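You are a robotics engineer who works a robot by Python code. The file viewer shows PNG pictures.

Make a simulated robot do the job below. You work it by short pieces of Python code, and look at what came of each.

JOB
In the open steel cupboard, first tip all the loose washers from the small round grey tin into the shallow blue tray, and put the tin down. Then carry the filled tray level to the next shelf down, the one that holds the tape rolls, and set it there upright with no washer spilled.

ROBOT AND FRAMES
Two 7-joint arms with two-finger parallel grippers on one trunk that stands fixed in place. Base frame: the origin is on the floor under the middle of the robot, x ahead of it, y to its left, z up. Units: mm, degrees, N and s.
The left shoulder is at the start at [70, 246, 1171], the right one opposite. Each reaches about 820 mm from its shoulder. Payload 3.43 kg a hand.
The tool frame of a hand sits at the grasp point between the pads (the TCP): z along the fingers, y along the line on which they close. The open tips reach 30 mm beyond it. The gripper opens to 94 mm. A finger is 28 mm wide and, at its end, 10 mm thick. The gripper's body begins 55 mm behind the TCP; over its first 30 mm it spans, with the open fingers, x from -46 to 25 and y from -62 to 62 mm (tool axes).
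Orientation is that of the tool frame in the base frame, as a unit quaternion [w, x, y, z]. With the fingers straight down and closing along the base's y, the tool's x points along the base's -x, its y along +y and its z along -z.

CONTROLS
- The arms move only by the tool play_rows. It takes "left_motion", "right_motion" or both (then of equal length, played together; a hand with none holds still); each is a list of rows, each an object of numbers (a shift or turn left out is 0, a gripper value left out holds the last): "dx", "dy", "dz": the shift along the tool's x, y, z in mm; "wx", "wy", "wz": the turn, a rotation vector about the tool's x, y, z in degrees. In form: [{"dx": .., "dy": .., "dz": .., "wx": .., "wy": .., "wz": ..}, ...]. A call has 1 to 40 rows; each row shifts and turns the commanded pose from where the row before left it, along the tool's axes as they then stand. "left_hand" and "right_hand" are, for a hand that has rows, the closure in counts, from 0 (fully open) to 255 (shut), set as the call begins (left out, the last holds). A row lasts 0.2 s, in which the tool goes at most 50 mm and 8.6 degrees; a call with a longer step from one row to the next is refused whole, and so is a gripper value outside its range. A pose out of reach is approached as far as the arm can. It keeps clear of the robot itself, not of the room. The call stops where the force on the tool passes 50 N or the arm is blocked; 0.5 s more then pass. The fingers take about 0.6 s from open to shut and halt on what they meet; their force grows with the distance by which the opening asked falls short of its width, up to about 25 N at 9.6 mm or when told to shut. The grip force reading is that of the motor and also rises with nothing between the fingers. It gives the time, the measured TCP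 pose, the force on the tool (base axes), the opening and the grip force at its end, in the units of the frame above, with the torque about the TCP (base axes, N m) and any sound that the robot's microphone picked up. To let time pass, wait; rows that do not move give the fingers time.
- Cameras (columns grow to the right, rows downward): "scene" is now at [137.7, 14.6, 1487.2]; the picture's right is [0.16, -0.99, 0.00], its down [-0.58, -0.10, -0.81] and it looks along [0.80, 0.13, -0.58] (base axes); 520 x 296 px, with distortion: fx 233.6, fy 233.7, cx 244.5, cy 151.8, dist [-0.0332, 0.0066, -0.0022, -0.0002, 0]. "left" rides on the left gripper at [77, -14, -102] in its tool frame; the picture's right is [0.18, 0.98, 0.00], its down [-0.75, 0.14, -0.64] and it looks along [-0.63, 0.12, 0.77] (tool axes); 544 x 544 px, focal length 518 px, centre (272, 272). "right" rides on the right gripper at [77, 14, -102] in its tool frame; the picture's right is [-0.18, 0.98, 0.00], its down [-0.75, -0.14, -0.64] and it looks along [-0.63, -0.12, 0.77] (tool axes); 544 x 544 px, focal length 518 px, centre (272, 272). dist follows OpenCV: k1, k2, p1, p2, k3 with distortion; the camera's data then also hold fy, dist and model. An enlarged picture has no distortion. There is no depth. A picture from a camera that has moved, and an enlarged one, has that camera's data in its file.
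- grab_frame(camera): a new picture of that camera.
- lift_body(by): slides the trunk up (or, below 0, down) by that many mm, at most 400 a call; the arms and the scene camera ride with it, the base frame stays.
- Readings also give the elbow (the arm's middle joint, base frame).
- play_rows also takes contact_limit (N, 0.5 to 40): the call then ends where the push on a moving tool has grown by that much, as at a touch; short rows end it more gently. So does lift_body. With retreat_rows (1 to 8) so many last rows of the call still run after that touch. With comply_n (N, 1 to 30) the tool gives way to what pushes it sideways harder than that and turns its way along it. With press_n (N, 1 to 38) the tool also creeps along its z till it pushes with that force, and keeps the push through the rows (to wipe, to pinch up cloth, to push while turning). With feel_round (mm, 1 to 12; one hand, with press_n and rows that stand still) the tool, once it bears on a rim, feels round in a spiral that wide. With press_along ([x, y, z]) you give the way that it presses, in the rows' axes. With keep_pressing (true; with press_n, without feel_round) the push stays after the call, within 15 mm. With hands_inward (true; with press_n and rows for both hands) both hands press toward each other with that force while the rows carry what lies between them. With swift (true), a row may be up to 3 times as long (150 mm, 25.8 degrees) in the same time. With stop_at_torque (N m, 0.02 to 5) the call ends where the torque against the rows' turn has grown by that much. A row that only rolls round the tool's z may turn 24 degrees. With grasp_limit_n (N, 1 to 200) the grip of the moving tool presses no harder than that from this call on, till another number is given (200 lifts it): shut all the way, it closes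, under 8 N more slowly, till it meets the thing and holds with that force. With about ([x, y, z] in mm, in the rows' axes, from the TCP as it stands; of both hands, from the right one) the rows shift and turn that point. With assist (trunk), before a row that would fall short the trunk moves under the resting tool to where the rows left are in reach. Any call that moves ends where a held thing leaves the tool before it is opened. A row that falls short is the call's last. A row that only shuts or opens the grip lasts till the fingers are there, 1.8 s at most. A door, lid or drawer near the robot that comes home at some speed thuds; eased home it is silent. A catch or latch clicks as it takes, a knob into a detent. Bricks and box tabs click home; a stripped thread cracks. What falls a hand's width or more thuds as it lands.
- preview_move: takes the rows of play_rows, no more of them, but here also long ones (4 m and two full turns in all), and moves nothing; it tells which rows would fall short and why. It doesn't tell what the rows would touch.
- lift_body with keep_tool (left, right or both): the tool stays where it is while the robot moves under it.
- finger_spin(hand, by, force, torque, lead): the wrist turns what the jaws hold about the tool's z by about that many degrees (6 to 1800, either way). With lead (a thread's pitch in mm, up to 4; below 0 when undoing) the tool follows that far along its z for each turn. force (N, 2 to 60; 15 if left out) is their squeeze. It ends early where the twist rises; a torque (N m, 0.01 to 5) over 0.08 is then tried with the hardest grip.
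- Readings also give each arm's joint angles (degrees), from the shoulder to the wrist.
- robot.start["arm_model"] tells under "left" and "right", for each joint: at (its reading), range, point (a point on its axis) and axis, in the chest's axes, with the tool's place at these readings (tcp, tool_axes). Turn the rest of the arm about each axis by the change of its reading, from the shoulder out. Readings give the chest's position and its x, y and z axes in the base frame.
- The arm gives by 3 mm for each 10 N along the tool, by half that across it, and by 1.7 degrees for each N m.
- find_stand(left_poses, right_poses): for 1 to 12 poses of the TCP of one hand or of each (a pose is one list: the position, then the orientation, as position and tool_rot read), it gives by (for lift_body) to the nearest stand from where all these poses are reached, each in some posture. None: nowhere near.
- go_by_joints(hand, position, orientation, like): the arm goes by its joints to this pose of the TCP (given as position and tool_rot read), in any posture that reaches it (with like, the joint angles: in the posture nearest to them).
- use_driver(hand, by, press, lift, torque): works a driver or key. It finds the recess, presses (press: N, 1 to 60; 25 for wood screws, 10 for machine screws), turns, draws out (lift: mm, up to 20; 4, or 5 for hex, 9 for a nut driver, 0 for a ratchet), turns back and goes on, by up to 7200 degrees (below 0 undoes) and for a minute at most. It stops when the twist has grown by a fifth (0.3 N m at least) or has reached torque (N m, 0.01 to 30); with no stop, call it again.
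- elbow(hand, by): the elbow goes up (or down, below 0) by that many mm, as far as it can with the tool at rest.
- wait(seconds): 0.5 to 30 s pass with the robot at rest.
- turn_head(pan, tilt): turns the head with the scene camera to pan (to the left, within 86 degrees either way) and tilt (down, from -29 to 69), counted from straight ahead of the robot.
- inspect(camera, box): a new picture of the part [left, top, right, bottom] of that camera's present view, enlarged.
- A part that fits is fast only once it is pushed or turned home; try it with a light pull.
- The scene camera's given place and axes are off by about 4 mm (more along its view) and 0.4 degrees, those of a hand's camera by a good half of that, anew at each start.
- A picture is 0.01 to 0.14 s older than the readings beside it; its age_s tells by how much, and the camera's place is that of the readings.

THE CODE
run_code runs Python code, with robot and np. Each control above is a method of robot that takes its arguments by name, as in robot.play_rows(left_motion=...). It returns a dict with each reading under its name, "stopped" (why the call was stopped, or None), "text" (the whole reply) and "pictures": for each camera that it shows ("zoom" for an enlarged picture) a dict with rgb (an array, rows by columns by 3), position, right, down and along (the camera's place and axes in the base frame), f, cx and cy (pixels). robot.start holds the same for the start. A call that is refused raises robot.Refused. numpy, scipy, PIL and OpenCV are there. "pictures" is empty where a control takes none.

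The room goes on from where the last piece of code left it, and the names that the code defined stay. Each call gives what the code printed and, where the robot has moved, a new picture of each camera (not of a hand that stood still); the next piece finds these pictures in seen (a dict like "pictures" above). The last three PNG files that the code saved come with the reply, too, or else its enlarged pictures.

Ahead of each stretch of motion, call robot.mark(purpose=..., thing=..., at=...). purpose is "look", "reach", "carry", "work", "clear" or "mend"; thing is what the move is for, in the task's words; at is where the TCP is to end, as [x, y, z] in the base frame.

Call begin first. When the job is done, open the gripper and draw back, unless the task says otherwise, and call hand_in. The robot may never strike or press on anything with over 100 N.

Request:
begin()

```text
The code runs in /workdir/runs/start0.
time: 0.0
left_position: [445.9, 200.2, 1416.8]
left_tool_rot: [0.0, 0.0, 1.0, 0.0]
left_force: [-0.1, 0.2, 0.0]
left_ft_torque: [0.04, -0.01, 0.02]
left_gripper_width: 94.0
left_finger_force: 0.1
left_joint angles: [162.2, 15.6, 39.8, 56.7, 85.4, 157.9, 135.6]
left_elbow: [178.9, 305.9, 1433.5]
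right_position: [468.7, -141.1, 1416.8]
right_tool_rot: [0.0, 0.0, 1.0, 0.0]
right_force: [-0.2, -0.2, 0.3]
right_ft_torque: [-0.03, 0.0, 0.01]
right_gripper_width: 93.8
right_finger_force: 0.0
right_joint angles: [159.9, -0.6, 23.8, 45.0, 104.1, 156.8, 131.4]
right_elbow: [194.4, -230.2, 1432.0]
trunk travel left (down, up): [-751.0, 89.0]
chest position: [0.4, -0.0, 1169.8]
chest axes: [[1.0, 0.0, -0.0001], [0.0, 1.0, 0.0], [0.0001, 0.0, 1.0]]
head pan, tilt: [9.4, 35.7]
at 0 s; pictures: scene, right, left
```

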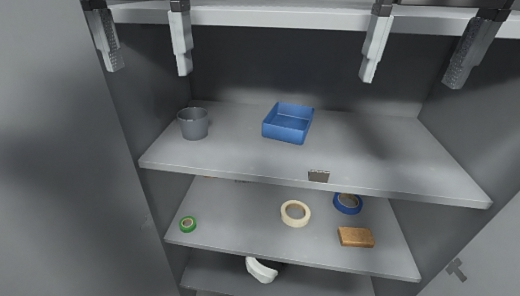

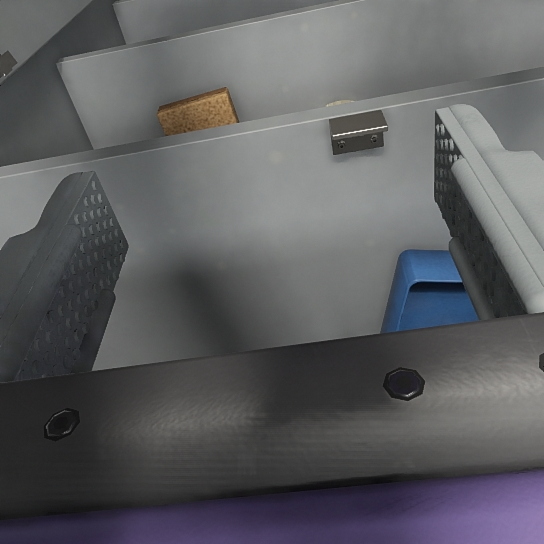

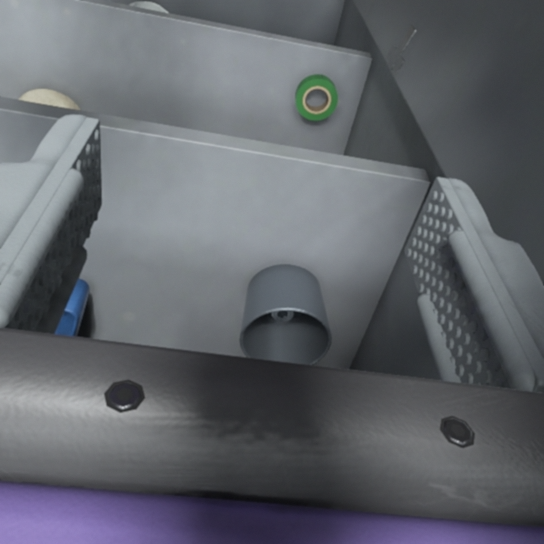

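```python
import json
st=robot.start
print(st.keys())
print(st['arm_model'])
for k,p in st['pictures'].items():
    print(k,{a:b for a,b in p.items() if a!='rgb'})
z1=robot.inspect(camera='scene',box=[160,85,240,155])
z2=robot.inspect(camera='scene',box=[245,85,335,160])
z3=robot.inspect(camera='scene',box=[130,150,440,296])
for z in (z1,z2,z3):
    p=z['pictures']['zoom']; print({a:b for a,b in p.items() if a!='rgb'},p['rgb'].shape)
```

```text
dict_keys(['stopped', 'text', 'time', 'left_position', 'left_tool_rot', 'left_force', 'left_ft_torque', 'left_gripper_width', 'left_finger_force', 'left_joint angles', 'left_elbow', 'right_position', 'right_tool_rot', 'right_force', 'right_ft_torque', 'right_gripper_width', 'right_finger_force', 'right_joint angles', 'right_elbow', 'trunk travel left (down, up)', 'chest position', 'chest axes', 'head pan, tilt', 'pictures', 'arm_model'])
{'left': {'at': [162.2, 15.6, 39.82, 56.65, 85.36, 157.87, 135.58], 'range': [[-66.0, 170.0], [-23.0, 147.0], [-147.0, 147.0], [2.0, 144.0], [-164.0, 164.0], [-164.0, 164.0], [-172.0, 172.0]], 'point': [[69.9, 177.0, 0.1], [69.9, 246.2, 0.1], [95.4, 269.6, 79.7], [178.3, 305.8, 263.5], [260.3, 283.2, 335.0], [446.0, 199.7, 436.2], [446.0, 199.6, 381.2]], 'axis': [[0.0, -1.0, 0.0], [-0.9522, 0.0, 0.3056], [-0.2944, -0.269, -0.9171], [0.5466, 0.7398, -0.3924], [-0.8167, 0.3674, -0.445], [-0.6065, 0.6185, 0.4997], [-0.0006, 0.0002, 1.0]], 'slides': [False, False, False, False, False, False, False], 'tcp': [446.1, 199.6, 246.2], 'tool_axes': [[-1.0, -0.0001, -0.0006], [-0.0001, 1.0, -0.0002], [0.0006, -0.0002, -1.0]]}, 'right': {'at': [159.93, -0.64, 23.79, 44.96, 104.13, 156.78, 131.4], 'range': [[-66.0, 170.0], [-23.0, 147.0], [-147.0, 147.0], [2.0, 144.0], [-164.0, 164.0], [-164.0, 164.0], [-172.0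, 172.0]], 'point': [[69.9, -177.1, 0.1], [69.9, -246.3, 0.1], [99.6, -245.3, 81.7], [194.6, -231.1, 262.6], [274.6, -208.0, 336.0], [467.7, -141.4, 436.1], [467.8, -141.3, 381.1]], 'axis': [[0.0, -1.0, 0.0], [0.9393, 0.0, -0.343], [0.343, 0.0112, 0.9393], [-0.3824, 0.915, 0.1287], [0.8489, 0.293, 0.4399], [0.6501, 0.573, -0.4991], [0.0009, 0.0009, -1.0]], 'slides': [False, False, False, False, False, False, False], 'tcp': [467.9, -141.2, 246.1], 'tool_axes': [[-1.0, 0.0002, -0.0008], [0.0002, 1.0, 0.0009], [0.0009, 0.0009, -1.0]]}}
scene {'position': array([ 137.7,   14.6, 1487.2]), 'right': array([ 0.1637, -0.9865,  0.    ]), 'down': array([-0.5753, -0.0955, -0.8124]), 'along': array([ 0.8014,  0.133 , -0.5832]), 'f': 233.6, 'cx': 244.5, 'cy': 151.8, 'fy': 233.7, 'dist': array([-0.0332,  0.0066, -0.0022, -0.0002,  0.    ]), 'model': 'radial', 'age_s': 0.087}
right {'position': array([ 391.9, -126.7, 1517.9]), 'right': array([0.1846, 0.9828, 0.0011]), 'down': array([ 0.7532, -0.1422,  0.6422]), 'along': array([ 0.6313, -0.1177, -0.7665]), 'f': 518.4, 'cx': 272.0, 'cy': 272.0, 'age_s': 0.087}
left {'position': array([ 370.6,  186.2, 1518.5]), 'right': array([-0.1854,  0.9827, -0.0011]), 'down': array([0.7536, 0.1429, 0.6416]), 'along': array([ 0.6306,  0.1182, -0.7671]), 'f': 518.4, 'cx': 272.0, 'cy': 272.0, 'age_s': 0.092}
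{'position': array([ 137.7,   14.6, 1487.2]), 'right': array([ 0.1637, -0.9865,  0.    ]), 'down': array([-0.5753, -0.0955, -0.8124]), 'along': array([ 0.8014,  0.133 , -0.5832]), 'f': 981.3, 'cx': 447.7, 'cy': 281.2, 'age_s': 0.087} (295, 520, 3)
{'position': array([ 137.7,   14.6, 1487.2]), 'right': array([ 0.1637, -0.9865,  0.    ]), 'down': array([-0.5753, -0.0955, -0.8124]), 'along': array([ 0.8014,  0.133 , -0.5832]), 'f': 914.8, 'cx': 80.5, 'cy': 262.5, 'age_s': 0.087} (295, 520, 3)
{'position': array([ 137.7,   14.6, 1487.2]), 'right': array([ 0.1637, -0.9865,  0.    ]), 'down': array([-0.5753, -0.0955, -0.8124]), 'along': array([ 0.8014,  0.133 , -0.5832]), 'f': 380.7, 'cx': 190.4, 'cy': 27.1, 'age_s': 0.087} (295, 520, 3)
at 0 s; pictures: 002_zoom.png, 003_zoom.png, 004_zoom.png
```

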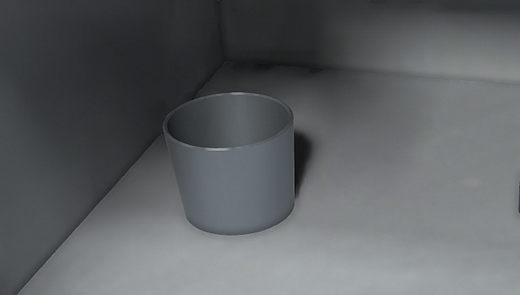

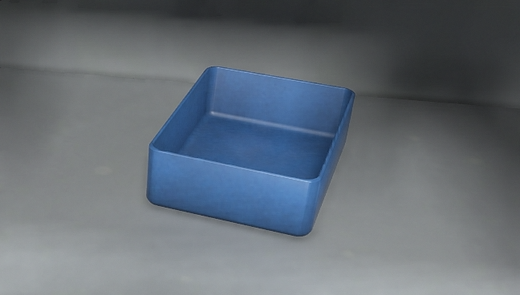

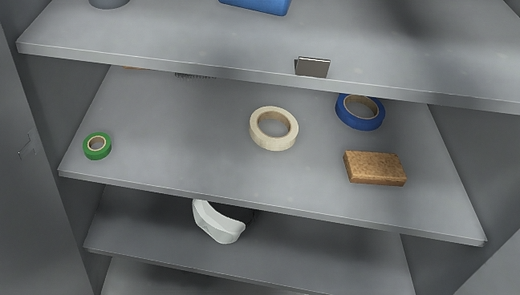

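```python
import cv2
from PIL import Image
from scipy.spatial.transform import Rotation as Rot
def ray(p,u,v):
    f=p['f']; fy=p.get('fy',f)
    if 'dist' in p and p.get('dist') is not None:
        K=np.array([[f,0,p['cx']],[0,fy,p['cy']],[0,0,1]])
        x,y=cv2.undistortPoints(np.array([[[u,v]]],float),K,np.array(p['dist'],float))[0,0]
    else:
        x=(u-p['cx'])/f; y=(v-p['cy'])/fy
    d=np.array(p['along'])+x*np.array(p['right'])+y*np.array(p['down'])
    return np.array(p['position'],float), d/np.linalg.norm(d)
def onz(p,u,v,z):
    o,d=ray(p,u,v); return o+d*(z-o[2])/d[2]
def tri(*obs):
    A=np.zeros((3,3)); b=np.zeros(3); rs=[]
    for p,u,v in obs:
        o,d=ray(p,u,v); M=np.eye(3)-np.outer(d,d); A+=M; b+=M@o; rs.append((o,M))
    x=np.linalg.solve(A,b)
    return x.round(1),[round(float(np.linalg.norm(M@(x-o))),1) for o,M in rs]
def proj(p,X):
    X=np.atleast_2d(np.array(X,float))-np.array(p['position'])
    c=np.stack([X@np.array(p['right']),X@np.array(p['down']),X@np.array(p['along'])],1)
    f=p['f']; fy=p.get('fy',f)
    if 'dist' in p:
        K=np.array([[f,0,p['cx']],[0,fy,p['cy']],[0,0,1]])
        return cv2.projectPoints(c,np.zeros(3),np.zeros(3),K,np.array(p['dist'],float))[0][:,0]
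    return np.stack([p['cx']+f*c[:,0]/c[:,2],p['cy']+fy*c[:,1]/c[:,2]],1)
def save(p,name,s=2,box=None):
    im=Image.fromarray(np.asarray(p['rgb']).astype('uint8'))
    if box: im=im.crop(box)
    im.resize((int(im.width*s),int(im.height*s)),Image.BICUBIC).save(name)
S0=st['pictures']['scene'];L0=st['pictures']['left'];R0=st['pictures']['right']
Ztin=z1['pictures']['zoom'];Ztray=z2['pictures']['zoom'];Zlow=z3['pictures']['zoom']
save(S0,'s.png',3);save(L0,'l.png',2);save(R0,'r.png',2)
```

```text
at 0 s; pictures: s.png, l.png, r.png
```

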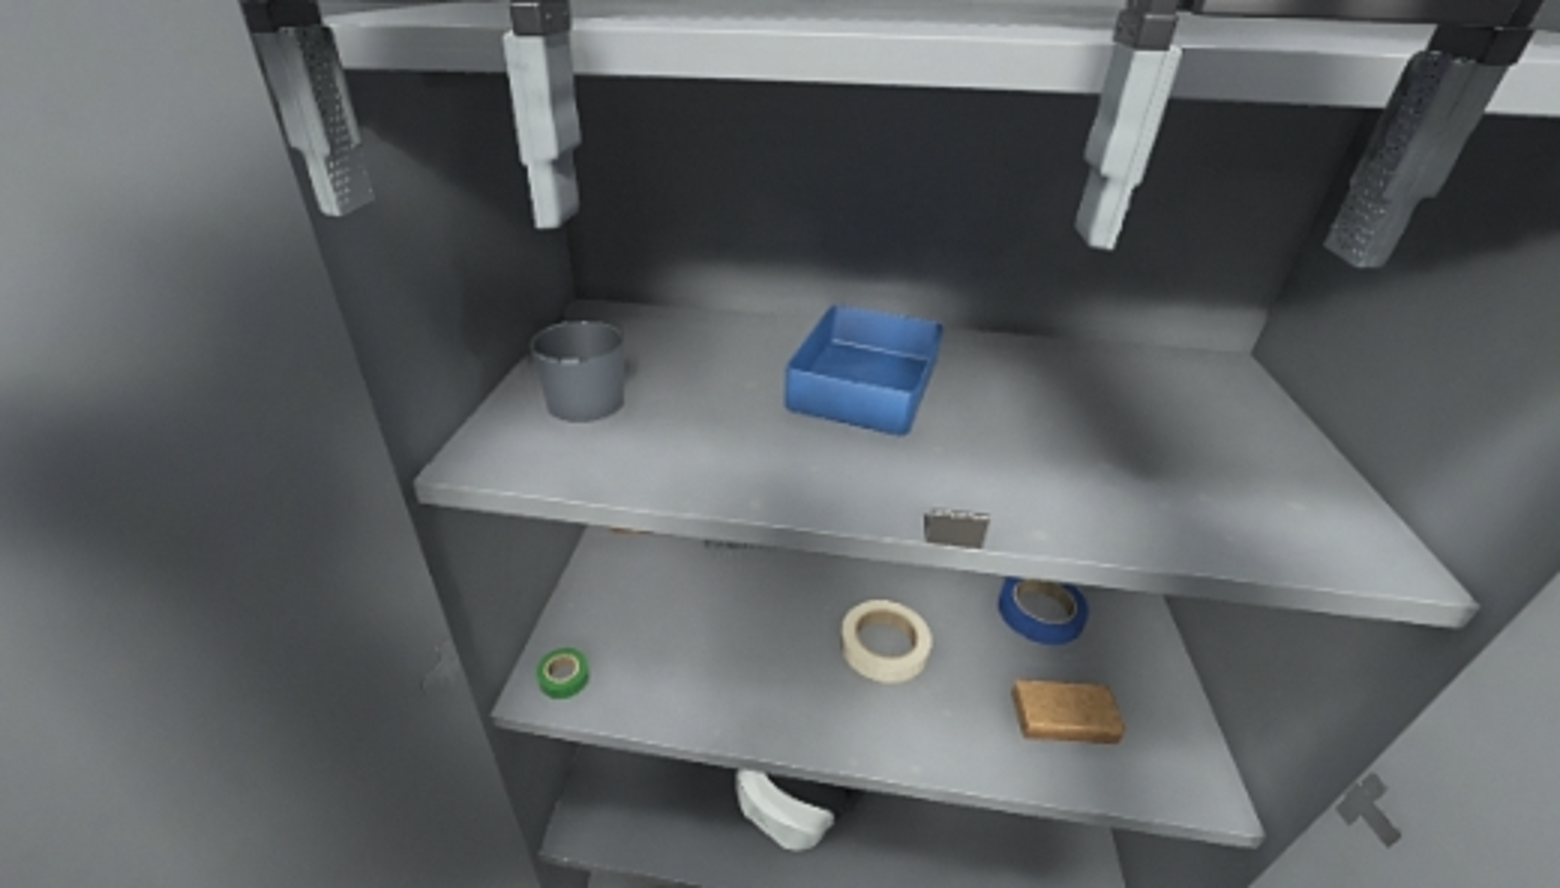

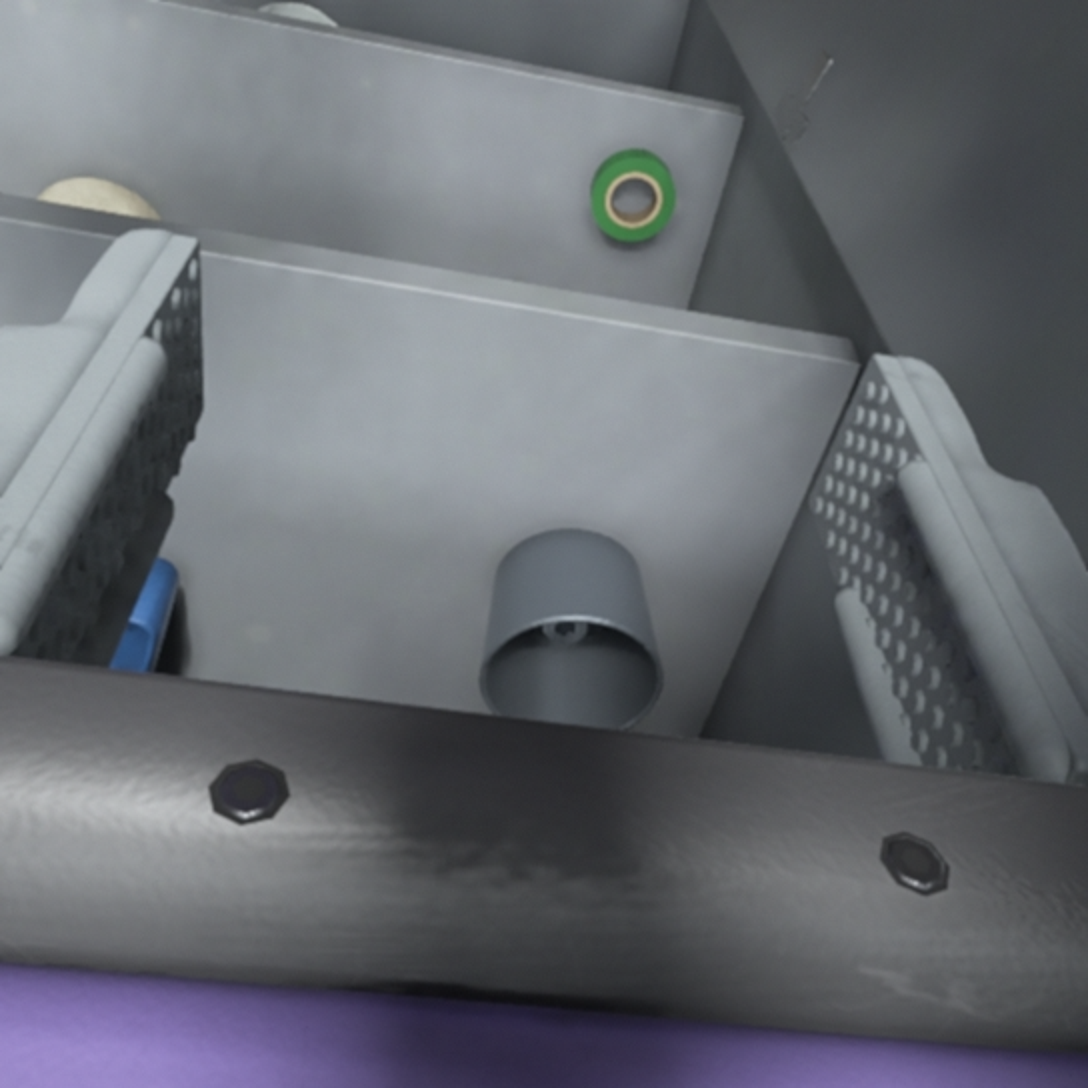

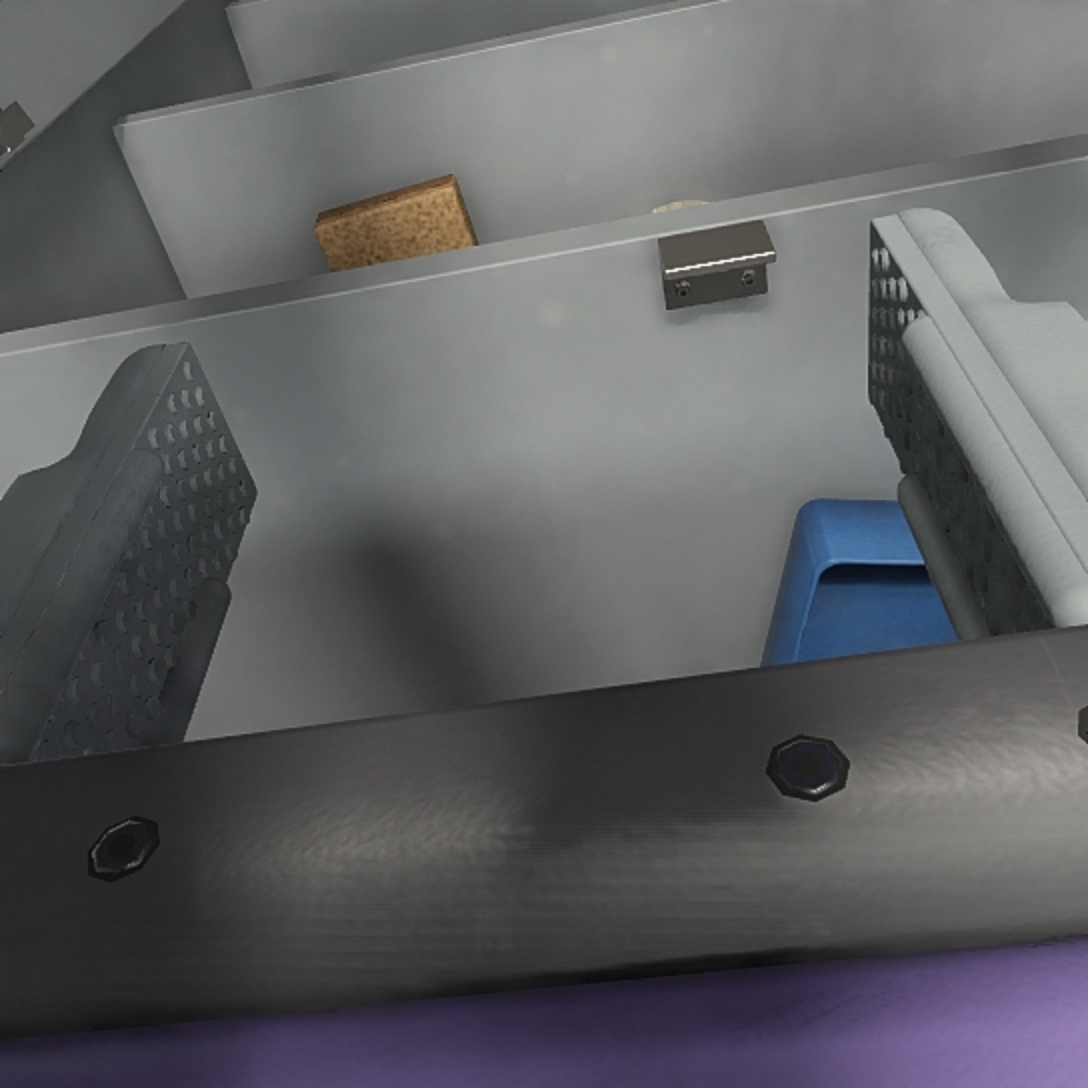

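```python
def s3(u,v): return (S0,(u+.5)/3-.5,(v+.5)/3-.5)
def l2(u,v): return (L0,(u+.5)/2-.5,(v+.5)/2-.5)
def r2(u,v): return (R0,(u+.5)/2-.5,(v+.5)/2-.5)
print('shelf FL',tri(s3(417,481),l2(860,363)))
print('low FL',tri(s3(494,714),l2(742,116)))
print('low FR',tri(s3(1263,835),r2(115,128)))
print('green',tri(s3(562,667),l2(633,199)))
print('catch',tri(s3(925,510),r2(774,255)),tri(s3(990,514),r2(664,272)))
print('catch bot',tri(s3(925,542),r2(764,221)),tri(s3(984,547),r2(658,238)))
print('tin rim centre',tri((Ztin,228.5,120),l2(571,676)))
print('tray FR top',tri((Ztray,317,180),r2(822,568)))
print('tray FL top',tri((Ztray,151,147),l2(150,630)))
print('cork',tri(s3(1021,712),r2(455,178)),tri(s3(1124,716),r2(316,226)))
```

```text
shelf FL (array([ 575.1,  370.6, 1109. ]), [2.3, 2.3])
low FL (array([575.4, 370.4, 762.5]), [4.9, 4.9])
low FR (array([ 587.6, -491.4,  720.8]), [1.0, 1.0])
green (array([639.4, 306.1, 783.8]), [5.5, 5.5])
catch (array([ 584.4,  -67.1, 1126.2]), [2.0, 2.0]) (array([ 577.9, -113.3, 1135.3]), [0.0, 0.0])
catch bot (array([ 580.5,  -69. , 1097.9]), [0.9, 0.9]) (array([ 577.4, -114.2, 1102.2]), [1.5, 1.5])
tin rim centre (array([ 726.3,  266.5, 1179.7]), [0.8, 0.8])
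tray FR top (array([ 731.1,  -59. , 1150.7]), [1.9, 1.9])
tray FL top (array([ 762.4,   62. , 1150.2]), [1.9, 1.9])
cork (array([ 647.2, -232.2,  798.3]), [5.4, 5.4]) (array([ 660., -342.,  800.]), [1.2, 1.2])
at 0 s; pictures: none, as the robot has not moved
```

```python
def zoom(cam,box):
    return robot.inspect(camera=cam,box=box)['pictures']['zoom']
def sheet(ps,name,cols=2,s=1):
    ims=[Image.fromarray(np.asarray(p['rgb']).astype('uint8')) for p in ps]
    w=max(i.width for i in ims);h=max(i.height for i in ims)
    rows=(len(ims)+cols-1)//cols
    o=Image.new('RGB',(w*cols,h*rows))
    for k,i in enumerate(ims): o.paste(i,((k%cols)*w,(k//cols)*h))
    if s!=1:o=o.resize((int(o.width*s),int(o.height*s)),Image.BICUBIC)
    o.save(name); print(name,w,h)
A=[zoom('scene',b) for b in ([120,140,207,189],[275,150,362,199],[433,180,520,229],[140,205,227,254],[370,247,457,296],[265,185,352,234])]
B=[zoom('left',b) for b in ([385,135,475,225],[290,35,380,125],[230,255,340,365],[10,70,110,170])]
C=[zoom('right',b) for b in ([315,85,405,175],[20,20,110,110],[370,235,480,345],[150,70,250,170])]
sheet(A,'a.png');sheet(B,'b.png');sheet(C,'c.png')
```

```text
a.png 520 295
b.png 544 544
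c.png 544 544
at 0 s; pictures: a.png, b.png, c.png
```

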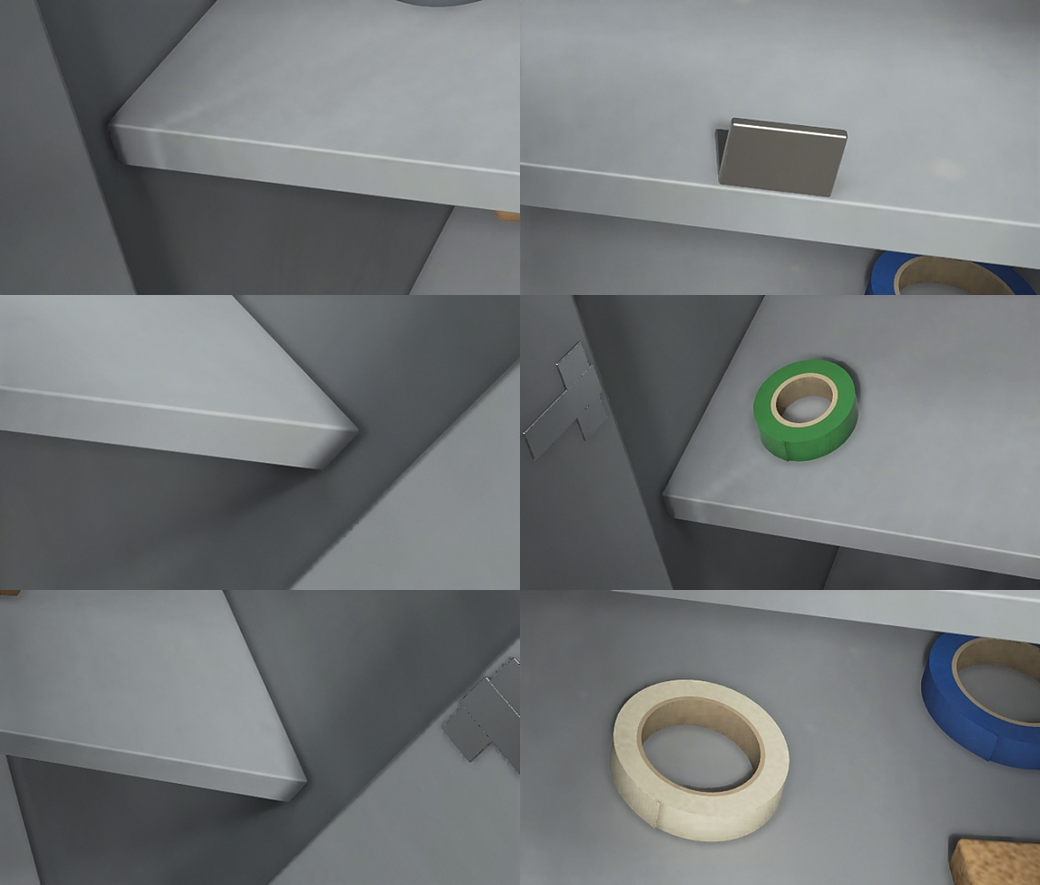

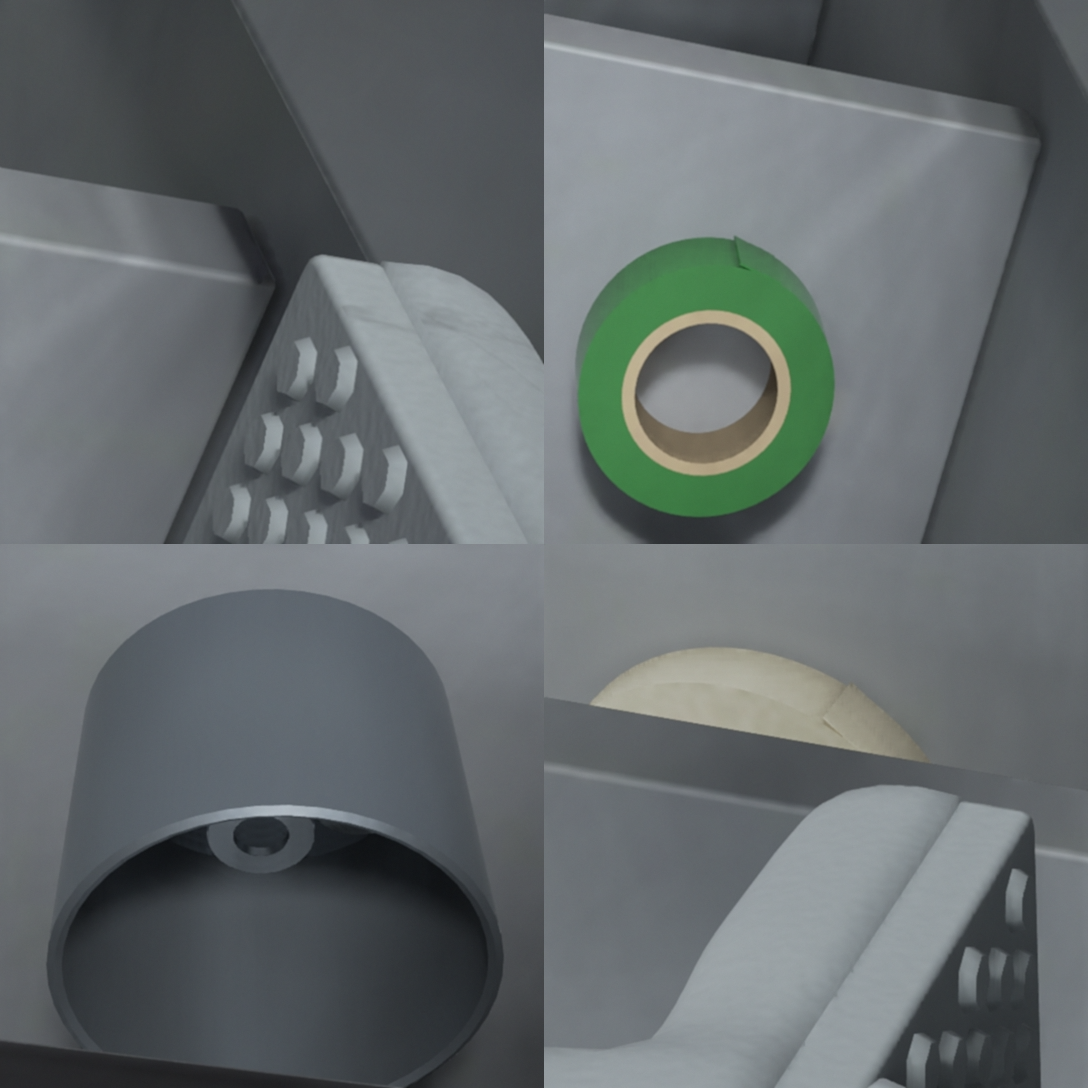

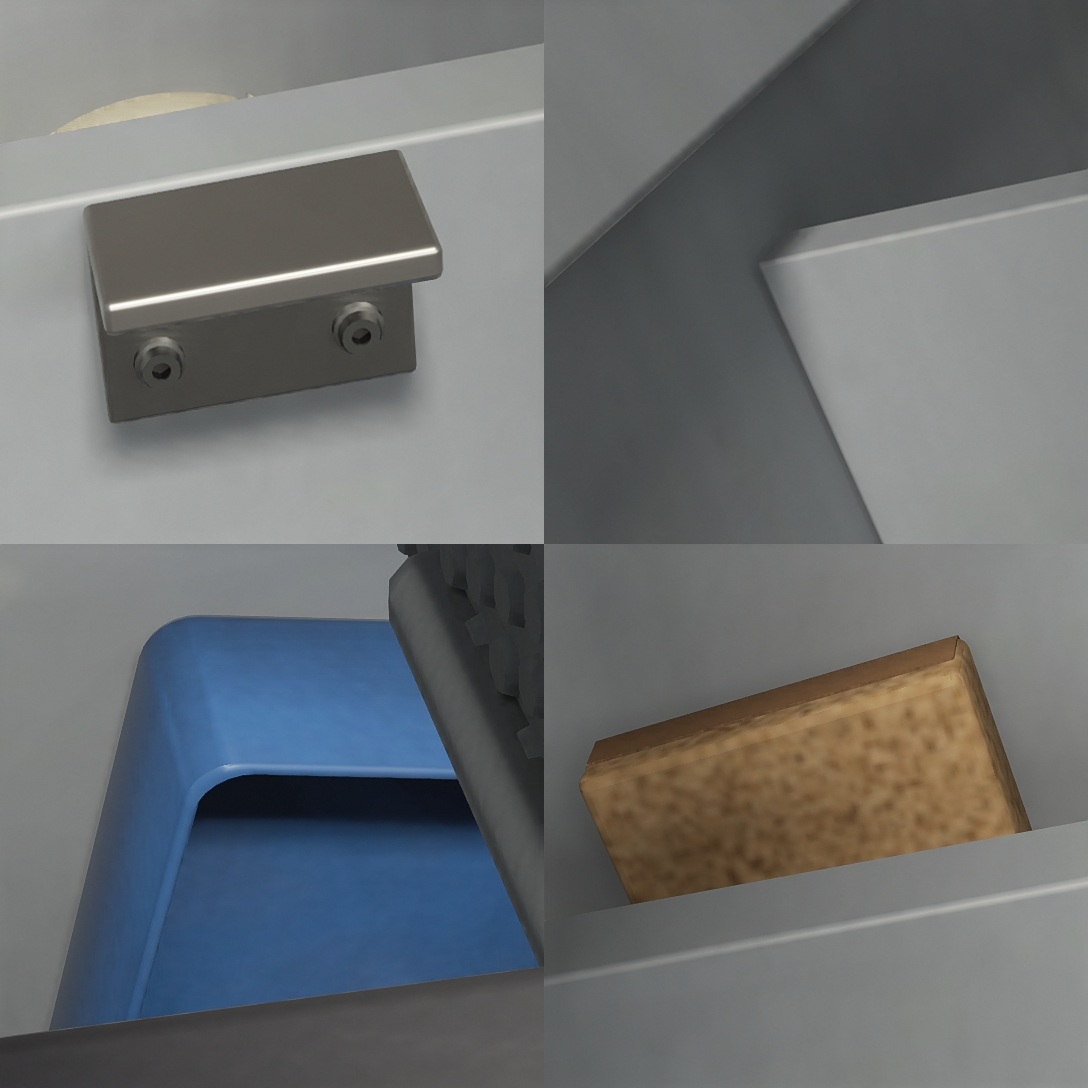

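```python
def a(u,v): return (A[int(v//295)*2+int(u//520)],u%520,v%295)
def b(u,v): return (B[int(v//544)*2+int(u//544)],u%544,v%544)
def c(u,v): return (C[int(v//544)*2+int(u//544)],u%544,v%544)
print('FL',tri(a(110,125),b(276,285)))
print('FLb',tri(a(126,165),b(243,209)))
print('lowFL',tri(a(664,495),b(1040,143)))
print('green',tri(a(804,400),b(706,393)))
print('green flap',tri(a(785,443),b(740,266)))
print('lowFR',tri(a(306,783),c(760,264)))
print('cream flap',tri(a(659,803),b(824,721)),tri(a(657,828),b(853,684),c(250,94)))
print('catch',tri(a(732,123),c(438,250)),tri(a(847,136),c(109,307)),tri(a(720,183),c(400,150)),tri(a(831,196),c(85,206)))
from scipy.optimize import least_squares
def adj(p,x):
    q=dict(p); R=Rot.from_rotvec(np.radians(x[3:6])).as_matrix()
    q['position']=np.array(p['position'])+x[:3]
    for k in('right','down','along'): q[k]=R@np.array(p[k])
    return q
# model: xf, yaw, yL,yR,z1,z2
free=[[('s',a(804,400)),('l',b(706,393))],[('s',a(785,443)),('l',b(740,266))],[('s',a(659,803)),('l',b(824,721))],[('s',a(657,828)),('l',b(853,684)),('r',c(250,94))],
 [('s',a(732,123)),('r',c(438,250))],[('s',a(847,136)),('r',c(109,307))],[('s',a(720,183)),('r',c(400,150))],[('s',a(831,196)),('r',c(85,206))],[('s',(Ztin,228.5,120)),('l',b(275,962))]]
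x0=np.r_[np.zeros(18),577,0,370,-480,1105,750,np.concatenate([tri(*[o for _,o in f])[0] for f in free])]
def res(x):
    cam={'s':x[:6],'l':x[6:12],'r':x[12:18]}
    xf,yaw,yL,yR,za,zb=x[18:24]
    P=lambda y,z:np.array([xf-y*np.tan(np.radians(yaw)),y,z])
    r=list(x[:3]/3)+list(x[3:6]/.3)+list(x[6:9]/1.7)+list(x[9:12]/.2)+list(x[12:15]/1.7)+list(x[15:18]/.2)
    def pt(k,o,X): r.extend((proj(adj(o[0],cam[k]),X)[0]-o[1:])/2.)
    def ln(k,o,X1,X2):
        p1,p2=proj(adj(o[0],cam[k]),[X1,X2]); d=(p2-p1)/np.linalg.norm(p2-p1); e=np.array(o[1:])-p1
        r.append((d[0]*e[1]-d[1]*e[0])/(1.5 if o[0]['f']>600 else .5))
    pt('s',a(110,125),P(yL,za));pt('l',b(276,285),P(yL,za));pt('s',a(357,430),P(yR,za))
    pt('s',a(664,495),P(yL,zb));pt('l',b(1040,143),P(yL,zb));pt('s',a(306,783),P(yR,zb));pt('r',c(760,264),P(yR,zb))
    for k,o in [('s',a(519,174)),('s',a(521,164)),('s',a(1039,226)),('s',a(0,388)),('l',b(0,238)),('l',b(545,767)),('l',b(1087,857)),('r',c(0,216)),('r',c(543,115)),('r',c(545,982)),('r',c(1087,882))]: ln(k,o,P(300,za),P(-300,za))
    for k,o in [('s',a(1039,557)),('s',a(0,731)),('l',b(545,43)),('r',c(1087,196))]: ln(k,o,P(300,zb),P(-300,zb))
    dx=np.array([np.cos(np.radians(yaw)),np.sin(np.radians(yaw)),0])*200
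    for k,o in [('s',a(216,0)),('l',b(166,543))]: ln(k,o,P(yL,za),P(yL,za)+dx)
    ln('s',a(235,296),P(yR,za),P(yR,za)+dx)
    for k,o in [('s',a(765,296)),('l',b(921,543))]: ln(k,o,P(yL,zb),P(yL,zb)+dx)
    for k,o in [('s',a(223,591)),('r',c(882,543))]: ln(k,o,P(yR,zb),P(yR,zb)+dx)
    for i,f in enumerate(free):
        for k,o in f: pt(k,o,x[24+3*i:27+3*i])
    return np.array(r)
sol=least_squares(res,x0); X=sol.x
np.set_printoptions(suppress=True,precision=2,linewidth=150)
print(X[:18].reshape(3,6),X[18:24],X[24:].reshape(-1,3),sol.fun.round(1))
camS,camL,camR=X[:6],X[6:12],X[12:18]
```

```text
FL (array([ 578.1,  374.7, 1103.8]), [3.0, 3.0])
FLb (array([ 578.9,  374.9, 1079.4]), [2.3, 2.3])
lowFL (array([578.4, 375.5, 753. ]), [5.7, 5.7])
green (array([644.3, 308.9, 773.2]), [5.5, 5.5])
green flap (array([613.8, 309.8, 770.7]), [5.5, 5.5])
lowFR (array([ 589.4, -498.8,  710.6]), [1.6, 1.6])
cream flap (array([720.3, -61.1, 767. ]), [5.5, 5.5]) (array([715.3, -58.9, 749.7]), [4.8, 5.6, 2.3])
catch (array([ 579.9,  -70. , 1130.2]), [1.2, 1.2]) (array([ 579.4, -113.7, 1130.4]), [1.9, 1.9]) (array([ 579.5,  -70. , 1098.4]), [1.5, 1.5]) (array([ 579.4, -114.1, 1098.1]), [1.9, 1.9])
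[[ 4.28 -0.06 -2.14 -0.49 -0.08  0.35]
 [-2.12  0.87  0.28  0.27  0.21 -0.04]
 [ 0.75 -0.85  0.4  -0.01  0.14 -0.23]] [ 578.52   -0.    377.09 -482.49 1099.82  747.35] [[ 644.63  309.48  768.94]
 [ 613.98  310.43  766.61]
 [ 715.15  -58.89  773.81]
 [ 714.92  -58.89  748.45]
 [ 579.33  -70.9  1132.96]
 [ 578.45 -113.85 1134.27]
 [ 578.67  -70.84 1102.04]
 [ 578.15 -114.29 1102.81]
 [ 731.64  270.15 1173.94]] [ 1.4 -0.  -0.7 -1.6 -0.3  1.2 -1.2  0.5  0.2  1.3  1.  -0.2  0.4 -0.5  0.2 -0.   0.7 -1.1 -1.1 -0.3  0.7  0.1  1.3  0.2 -0.2  0.   0.8 -0.5  0.4
 -0.8 -0.8  0.1  0.1  0.4  0.3  0.5  0.  -0.7  0.6 -0.9  0.6 -0.2  0.8 -0.2  0.4  0.6  0.  -1.3 -0.6  1.2 -0.6 -0.3  0.5  0.8  0.5 -0.2  0.2 -0.1
  0.4 -0.1  0.1 -0.1  0.1 -0.1  0.  -0.  -1.3  0.3 -0.4  0.3 -0.2 -0.1  0.6  0.5  0.2  0.1 -0.3 -0.2 -0.1 -0.  -0.1 -0.1 -0.  -0.  -0.3 -0.2 -0.1
 -0.1 -0.6  0.4 -0.2  0.1]
at 0 s; pictures: none, as the robot has not moved
```

```python
ZU=1100.;ZL=747.5
zt=adj(Ztin,camS); zr=adj(Ztray,camS); s0=adj(S0,camS)
def onx(p,u,v,x):
    o,d=ray(p,u,v); return o+d*(x-o[0])/d[0]
print('upper shelf',onx(s0,800/3,33/3,578.5),onx(s0,800/3,82/3,578.5))
print('back',onz(s0,575/3,300/3,ZU),onz(s0,1253/3,354/3,ZU))
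def circ(P):
    P=np.array(P)[:,:2]; A_=np.c_[2*P,np.ones(len(P))]; s=np.linalg.lstsq(A_,(P**2).sum(1),rcond=None)[0]; return s[:2],np.sqrt(s[2]+s[0]**2+s[1]**2)
for z in (1168,1172,1176,1180):
    print(z,circ([onz(zt,u,v,z) for u,v in [(163,127),(293,114),(232,92),(222,150),(185,101),(275,100),(180,144),(275,136)]]),
     circ([onz(adj(B[2],camL),u,v-544,z) for u,v in [(47,965),(503,960),(275,805),(130,847),(420,846),(80,1045),(440,1067)]]))
print('tin bottom',circ([onz(zt,u,v,ZU) for u,v in [(187,218),(200,230),(230,235),(265,230),(285,219),(294,205)]]),circ([onz(adj(B[2],camL),u,v-544,ZU) for u,v in [(92,690),(130,637),(200,599),(272,589),(350,603),(410,640),(442,682)]]))
print('tray bottom',[onz(zr,u,v,ZU) for u,v in [(156,206),(298,237),(313,227),(147,196)]])
for z in (1140,1145,1150):
    print(z,[onz(zr,u,v,z) for u,v in [(146,149),(319,183),(356,90),(210,65)]])
rr=adj(C[2],camR)
print([onz(rr,u,v-544,ZU) for u,v in [(200,615),(388,620),(138,660),(50,1028)]])
for z in (1140,1145,1150):print([onz(rr,u,v-544,z) for u,v in [(240,765),(452,768),(187,800),(127,1017)]])
T=[zoom('scene',b) for b in ([245,98,332,147],[150,97,237,146],[170,160,257,209],[220,160,307,209])]
sheet(T,'a.png',s=1.5)
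```

```text
upper shelf [ 578.5    53.05 1451.67] [ 578.5    51.6  1427.93]
back [ 988.62  375.76 1100.  ] [ 993.3  -485.31 1100.  ]
1168 (array([744.86, 275.99]), np.float64(45.791351718975854)) (array([740.62, 272.12]), np.float64(45.382770737317614))
1172 (array([737.25, 272.69]), np.float64(45.213651446334524)) (array([736.37, 271.15]), np.float64(44.86526777397273))
1176 (array([729.64, 269.39]), np.float64(44.63595117370349)) (array([732.13, 270.18]), np.float64(44.34776481062321))
1180 (array([722.04, 266.09]), np.float64(44.05825090106004)) (array([727.89, 269.21]), np.float64(43.830261847266904))
tin bottom (array([737.96, 271.93]), np.float64(40.170626986056895)) (array([737.04, 271.39]), np.float64(40.032492826798475))
tray bottom [array([ 757.46,   56.62, 1100.  ]), array([ 733.38,  -53.3 , 1100.  ]), array([ 749.43,  -64.92, 1100.  ]), array([ 771.19,   65.31, 1100.  ])]
1140 [array([ 775.63,   68.64, 1140.  ]), array([ 747.47,  -63.05, 1140.  ]), array([ 917.58, -101.59, 1140.  ]), array([ 947.6,   28.4, 1140. ])]
1145 [array([ 766.45,   67.86, 1145.  ]), array([ 738.7 ,  -61.93, 1145.  ]), array([ 906.34,  -99.91, 1145.  ]), array([ 935.93,   28.2 , 1145.  ])]
1150 [array([ 757.27,   67.07, 1150.  ]), array([ 729.92,  -60.8 , 1150.  ]), array([ 895.1 ,  -98.22, 1150.  ]), array([ 924.25,   28.  , 1150.  ])]
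[array([ 732.37,  -49.57, 1100.  ]), array([ 740.97,  -11.68, 1100.  ]), array([ 741.85,  -62.48, 1100.  ]), array([ 849.64,  -86.77, 1100.  ])]
[array([ 738.54,  -50.14, 1140.  ]), array([ 747.13,   -9.59, 1140.  ]), array([ 745.8 ,  -60.48, 1140.  ]), array([ 805.64,  -74.44, 1140.  ])]
[array([ 733.97,  -51.16, 1145.  ]), array([ 742.44,  -11.15, 1145.  ]), array([ 741.13,  -61.37, 1145.  ]), array([ 800.18,  -75.14, 1145.  ])]
[array([ 729.4 ,  -52.18, 1150.  ]), array([ 737.76,  -12.71, 1150.  ]), array([ 736.46,  -62.25, 1150.  ]), array([ 794.72,  -75.84, 1150.  ])]
a.png 520 295
at 0 s; pictures: a.png
```

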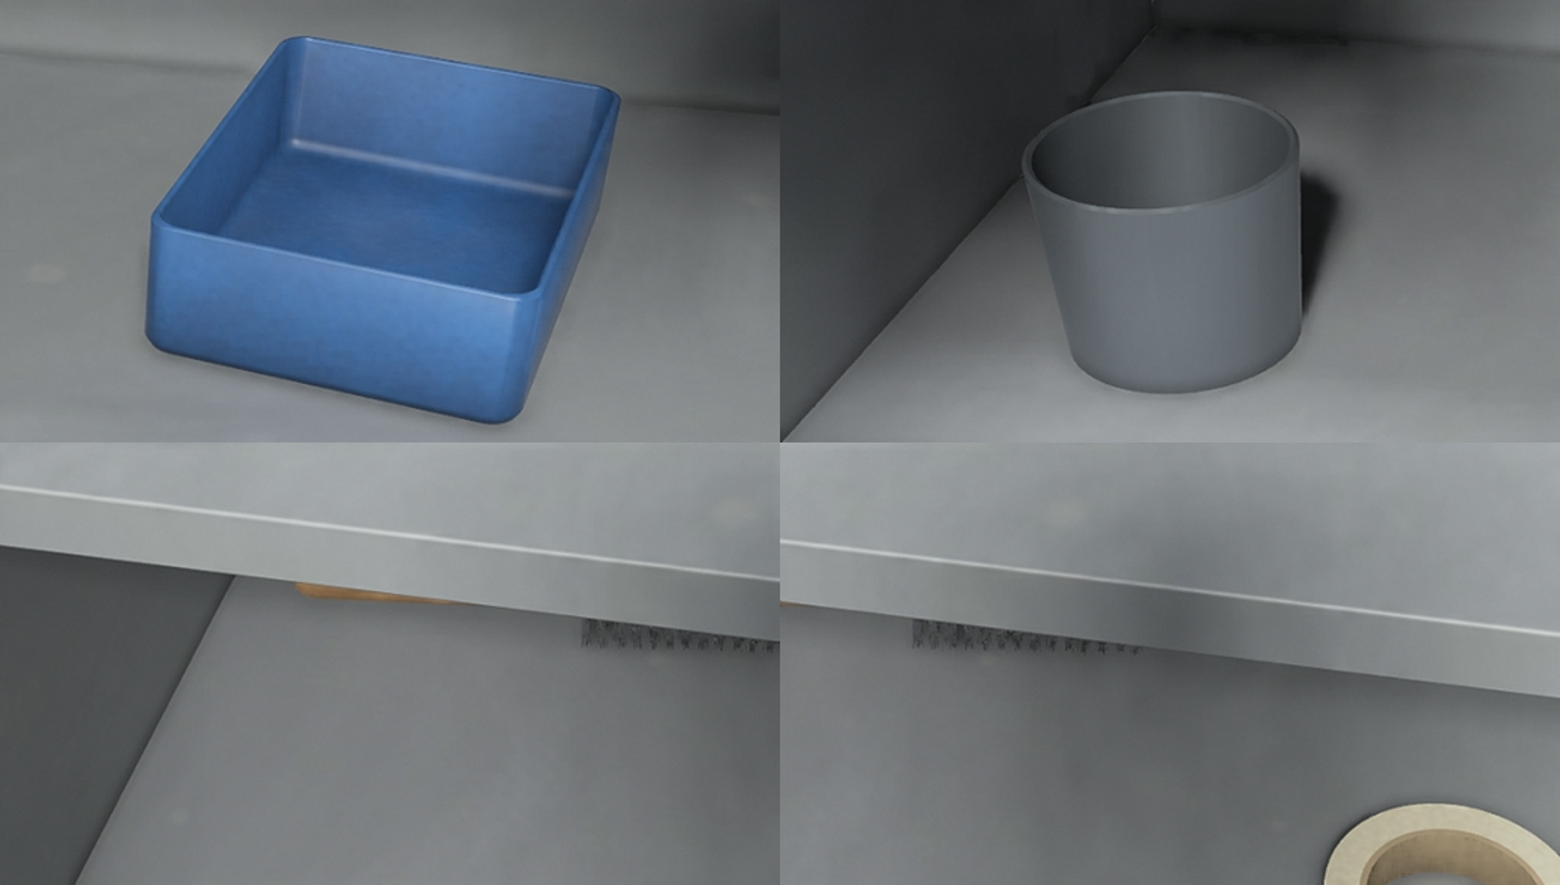

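```python
D=[zoom('scene',[110,195,197,244]),zoom('left',[365,5,455,95])]
sheet(D,'a.png',s=1.5)
E=[zoom('scene',[0,150,260,296]),zoom('scene',[0,0,260,148])]
sheet(E,'b.png',s=1.5)
AM=st['arm_model']
def fk(q,side='left',chest=np.array([0.4,0,1169.8])):
    m=AM[side]; R=np.eye(3); t=np.zeros(3); pts=[];axs=[]
    for i in range(7):
        p=np.array(m['point'][i]); ax=np.array(m['axis'][i]); ax=ax/np.linalg.norm(ax)
        pts.append(R@p+t+chest); axs.append(R@ax)
        Ri=Rot.from_rotvec(ax*np.radians(q[i]-m['at'][i])).as_matrix()
        t=t+R@(p-Ri@p); R=R@Ri
    return R@np.array(m['tcp'])+t+chest, R@np.array(m['tool_axes']).T, np.array(pts), np.array(axs)
for q in ([0,0,0,2,0,0,0],[0,0,0,90,0,0,0]):
    p,R,pts,axs=fk(q); print(p,'\n',R,'\n',pts,'\n',axs)
for e in (2,5,10,15,20,30,40):
    pts=fk([0,0,0,e,0,0,0])[2]; print(e,np.linalg.norm(pts[5]-pts[1]))
print('brush',onz(adj(T[2],camS),300/1.5,598/1.5-295,ZL+10),onz(adj(T[3],camS),1140/1.5-520,655/1.5-295,ZL),onz(adj(T[3],camS),915/1.5-520,648/1.5-295,ZL))
print('cream',onz(adj(A[5],camS),701-520,745-590,ZL+25))
```

```text
a.png 544 544
b.png 520 295
[ 52.15 246.31 355.22] 
 [[-1.    0.   -0.03]
 [ 0.    1.   -0.  ]
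 [ 0.03 -0.   -1.  ]] 
 [[  70.3   177.   1169.9 ]
 [  70.3   246.2  1169.9 ]
 [  70.35  246.26 1083.1 ]
 [  40.71  246.24  880.4 ]
 [  66.59  246.28  772.34]
 [  58.67  246.25  545.11]
 [  56.84  246.29  490.14]] 
 [[ 0.   -1.    0.  ]
 [ 1.    0.    0.  ]
 [-0.   -0.    1.  ]
 [ 0.    1.    0.  ]
 [ 0.03 -0.    1.  ]
 [ 0.02 -0.87  0.5 ]
 [ 0.03  0.    1.  ]]
[-483.76  246.33  850.64] 
 [[-0.  0. -1.]
 [-0.  1.  0.]
 [ 1.  0. -0.]] 
 [[  70.3   177.   1169.9 ]
 [  70.3   246.2  1169.9 ]
 [  70.35  246.26 1083.1 ]
 [  40.71  246.24  880.4 ]
 [ -66.38  246.28  850.76]
 [-293.76  246.26  850.74]
 [-348.76  246.3   850.66]] 
 [[ 0.   -1.    0.  ]
 [ 1.    0.    0.  ]
 [-0.   -0.    1.  ]
 [ 0.    1.    0.  ]
 [ 1.   -0.   -0.  ]
 [ 0.5  -0.87 -0.  ]
 [ 1.   -0.    0.  ]]
2 624.8983376729942
5 625.952444820475
10 626.7606273471656
15 626.3818264072638
20 624.8167741410529
30 618.1423046651382
40 606.7888259264538
brush [907.62 333.79 757.5 ] [923.38  69.66 747.5 ] [907.92 183.63 747.5 ]
cream [767.71 -85.28 772.5 ]
at 0 s; pictures: a.png, b.png
```

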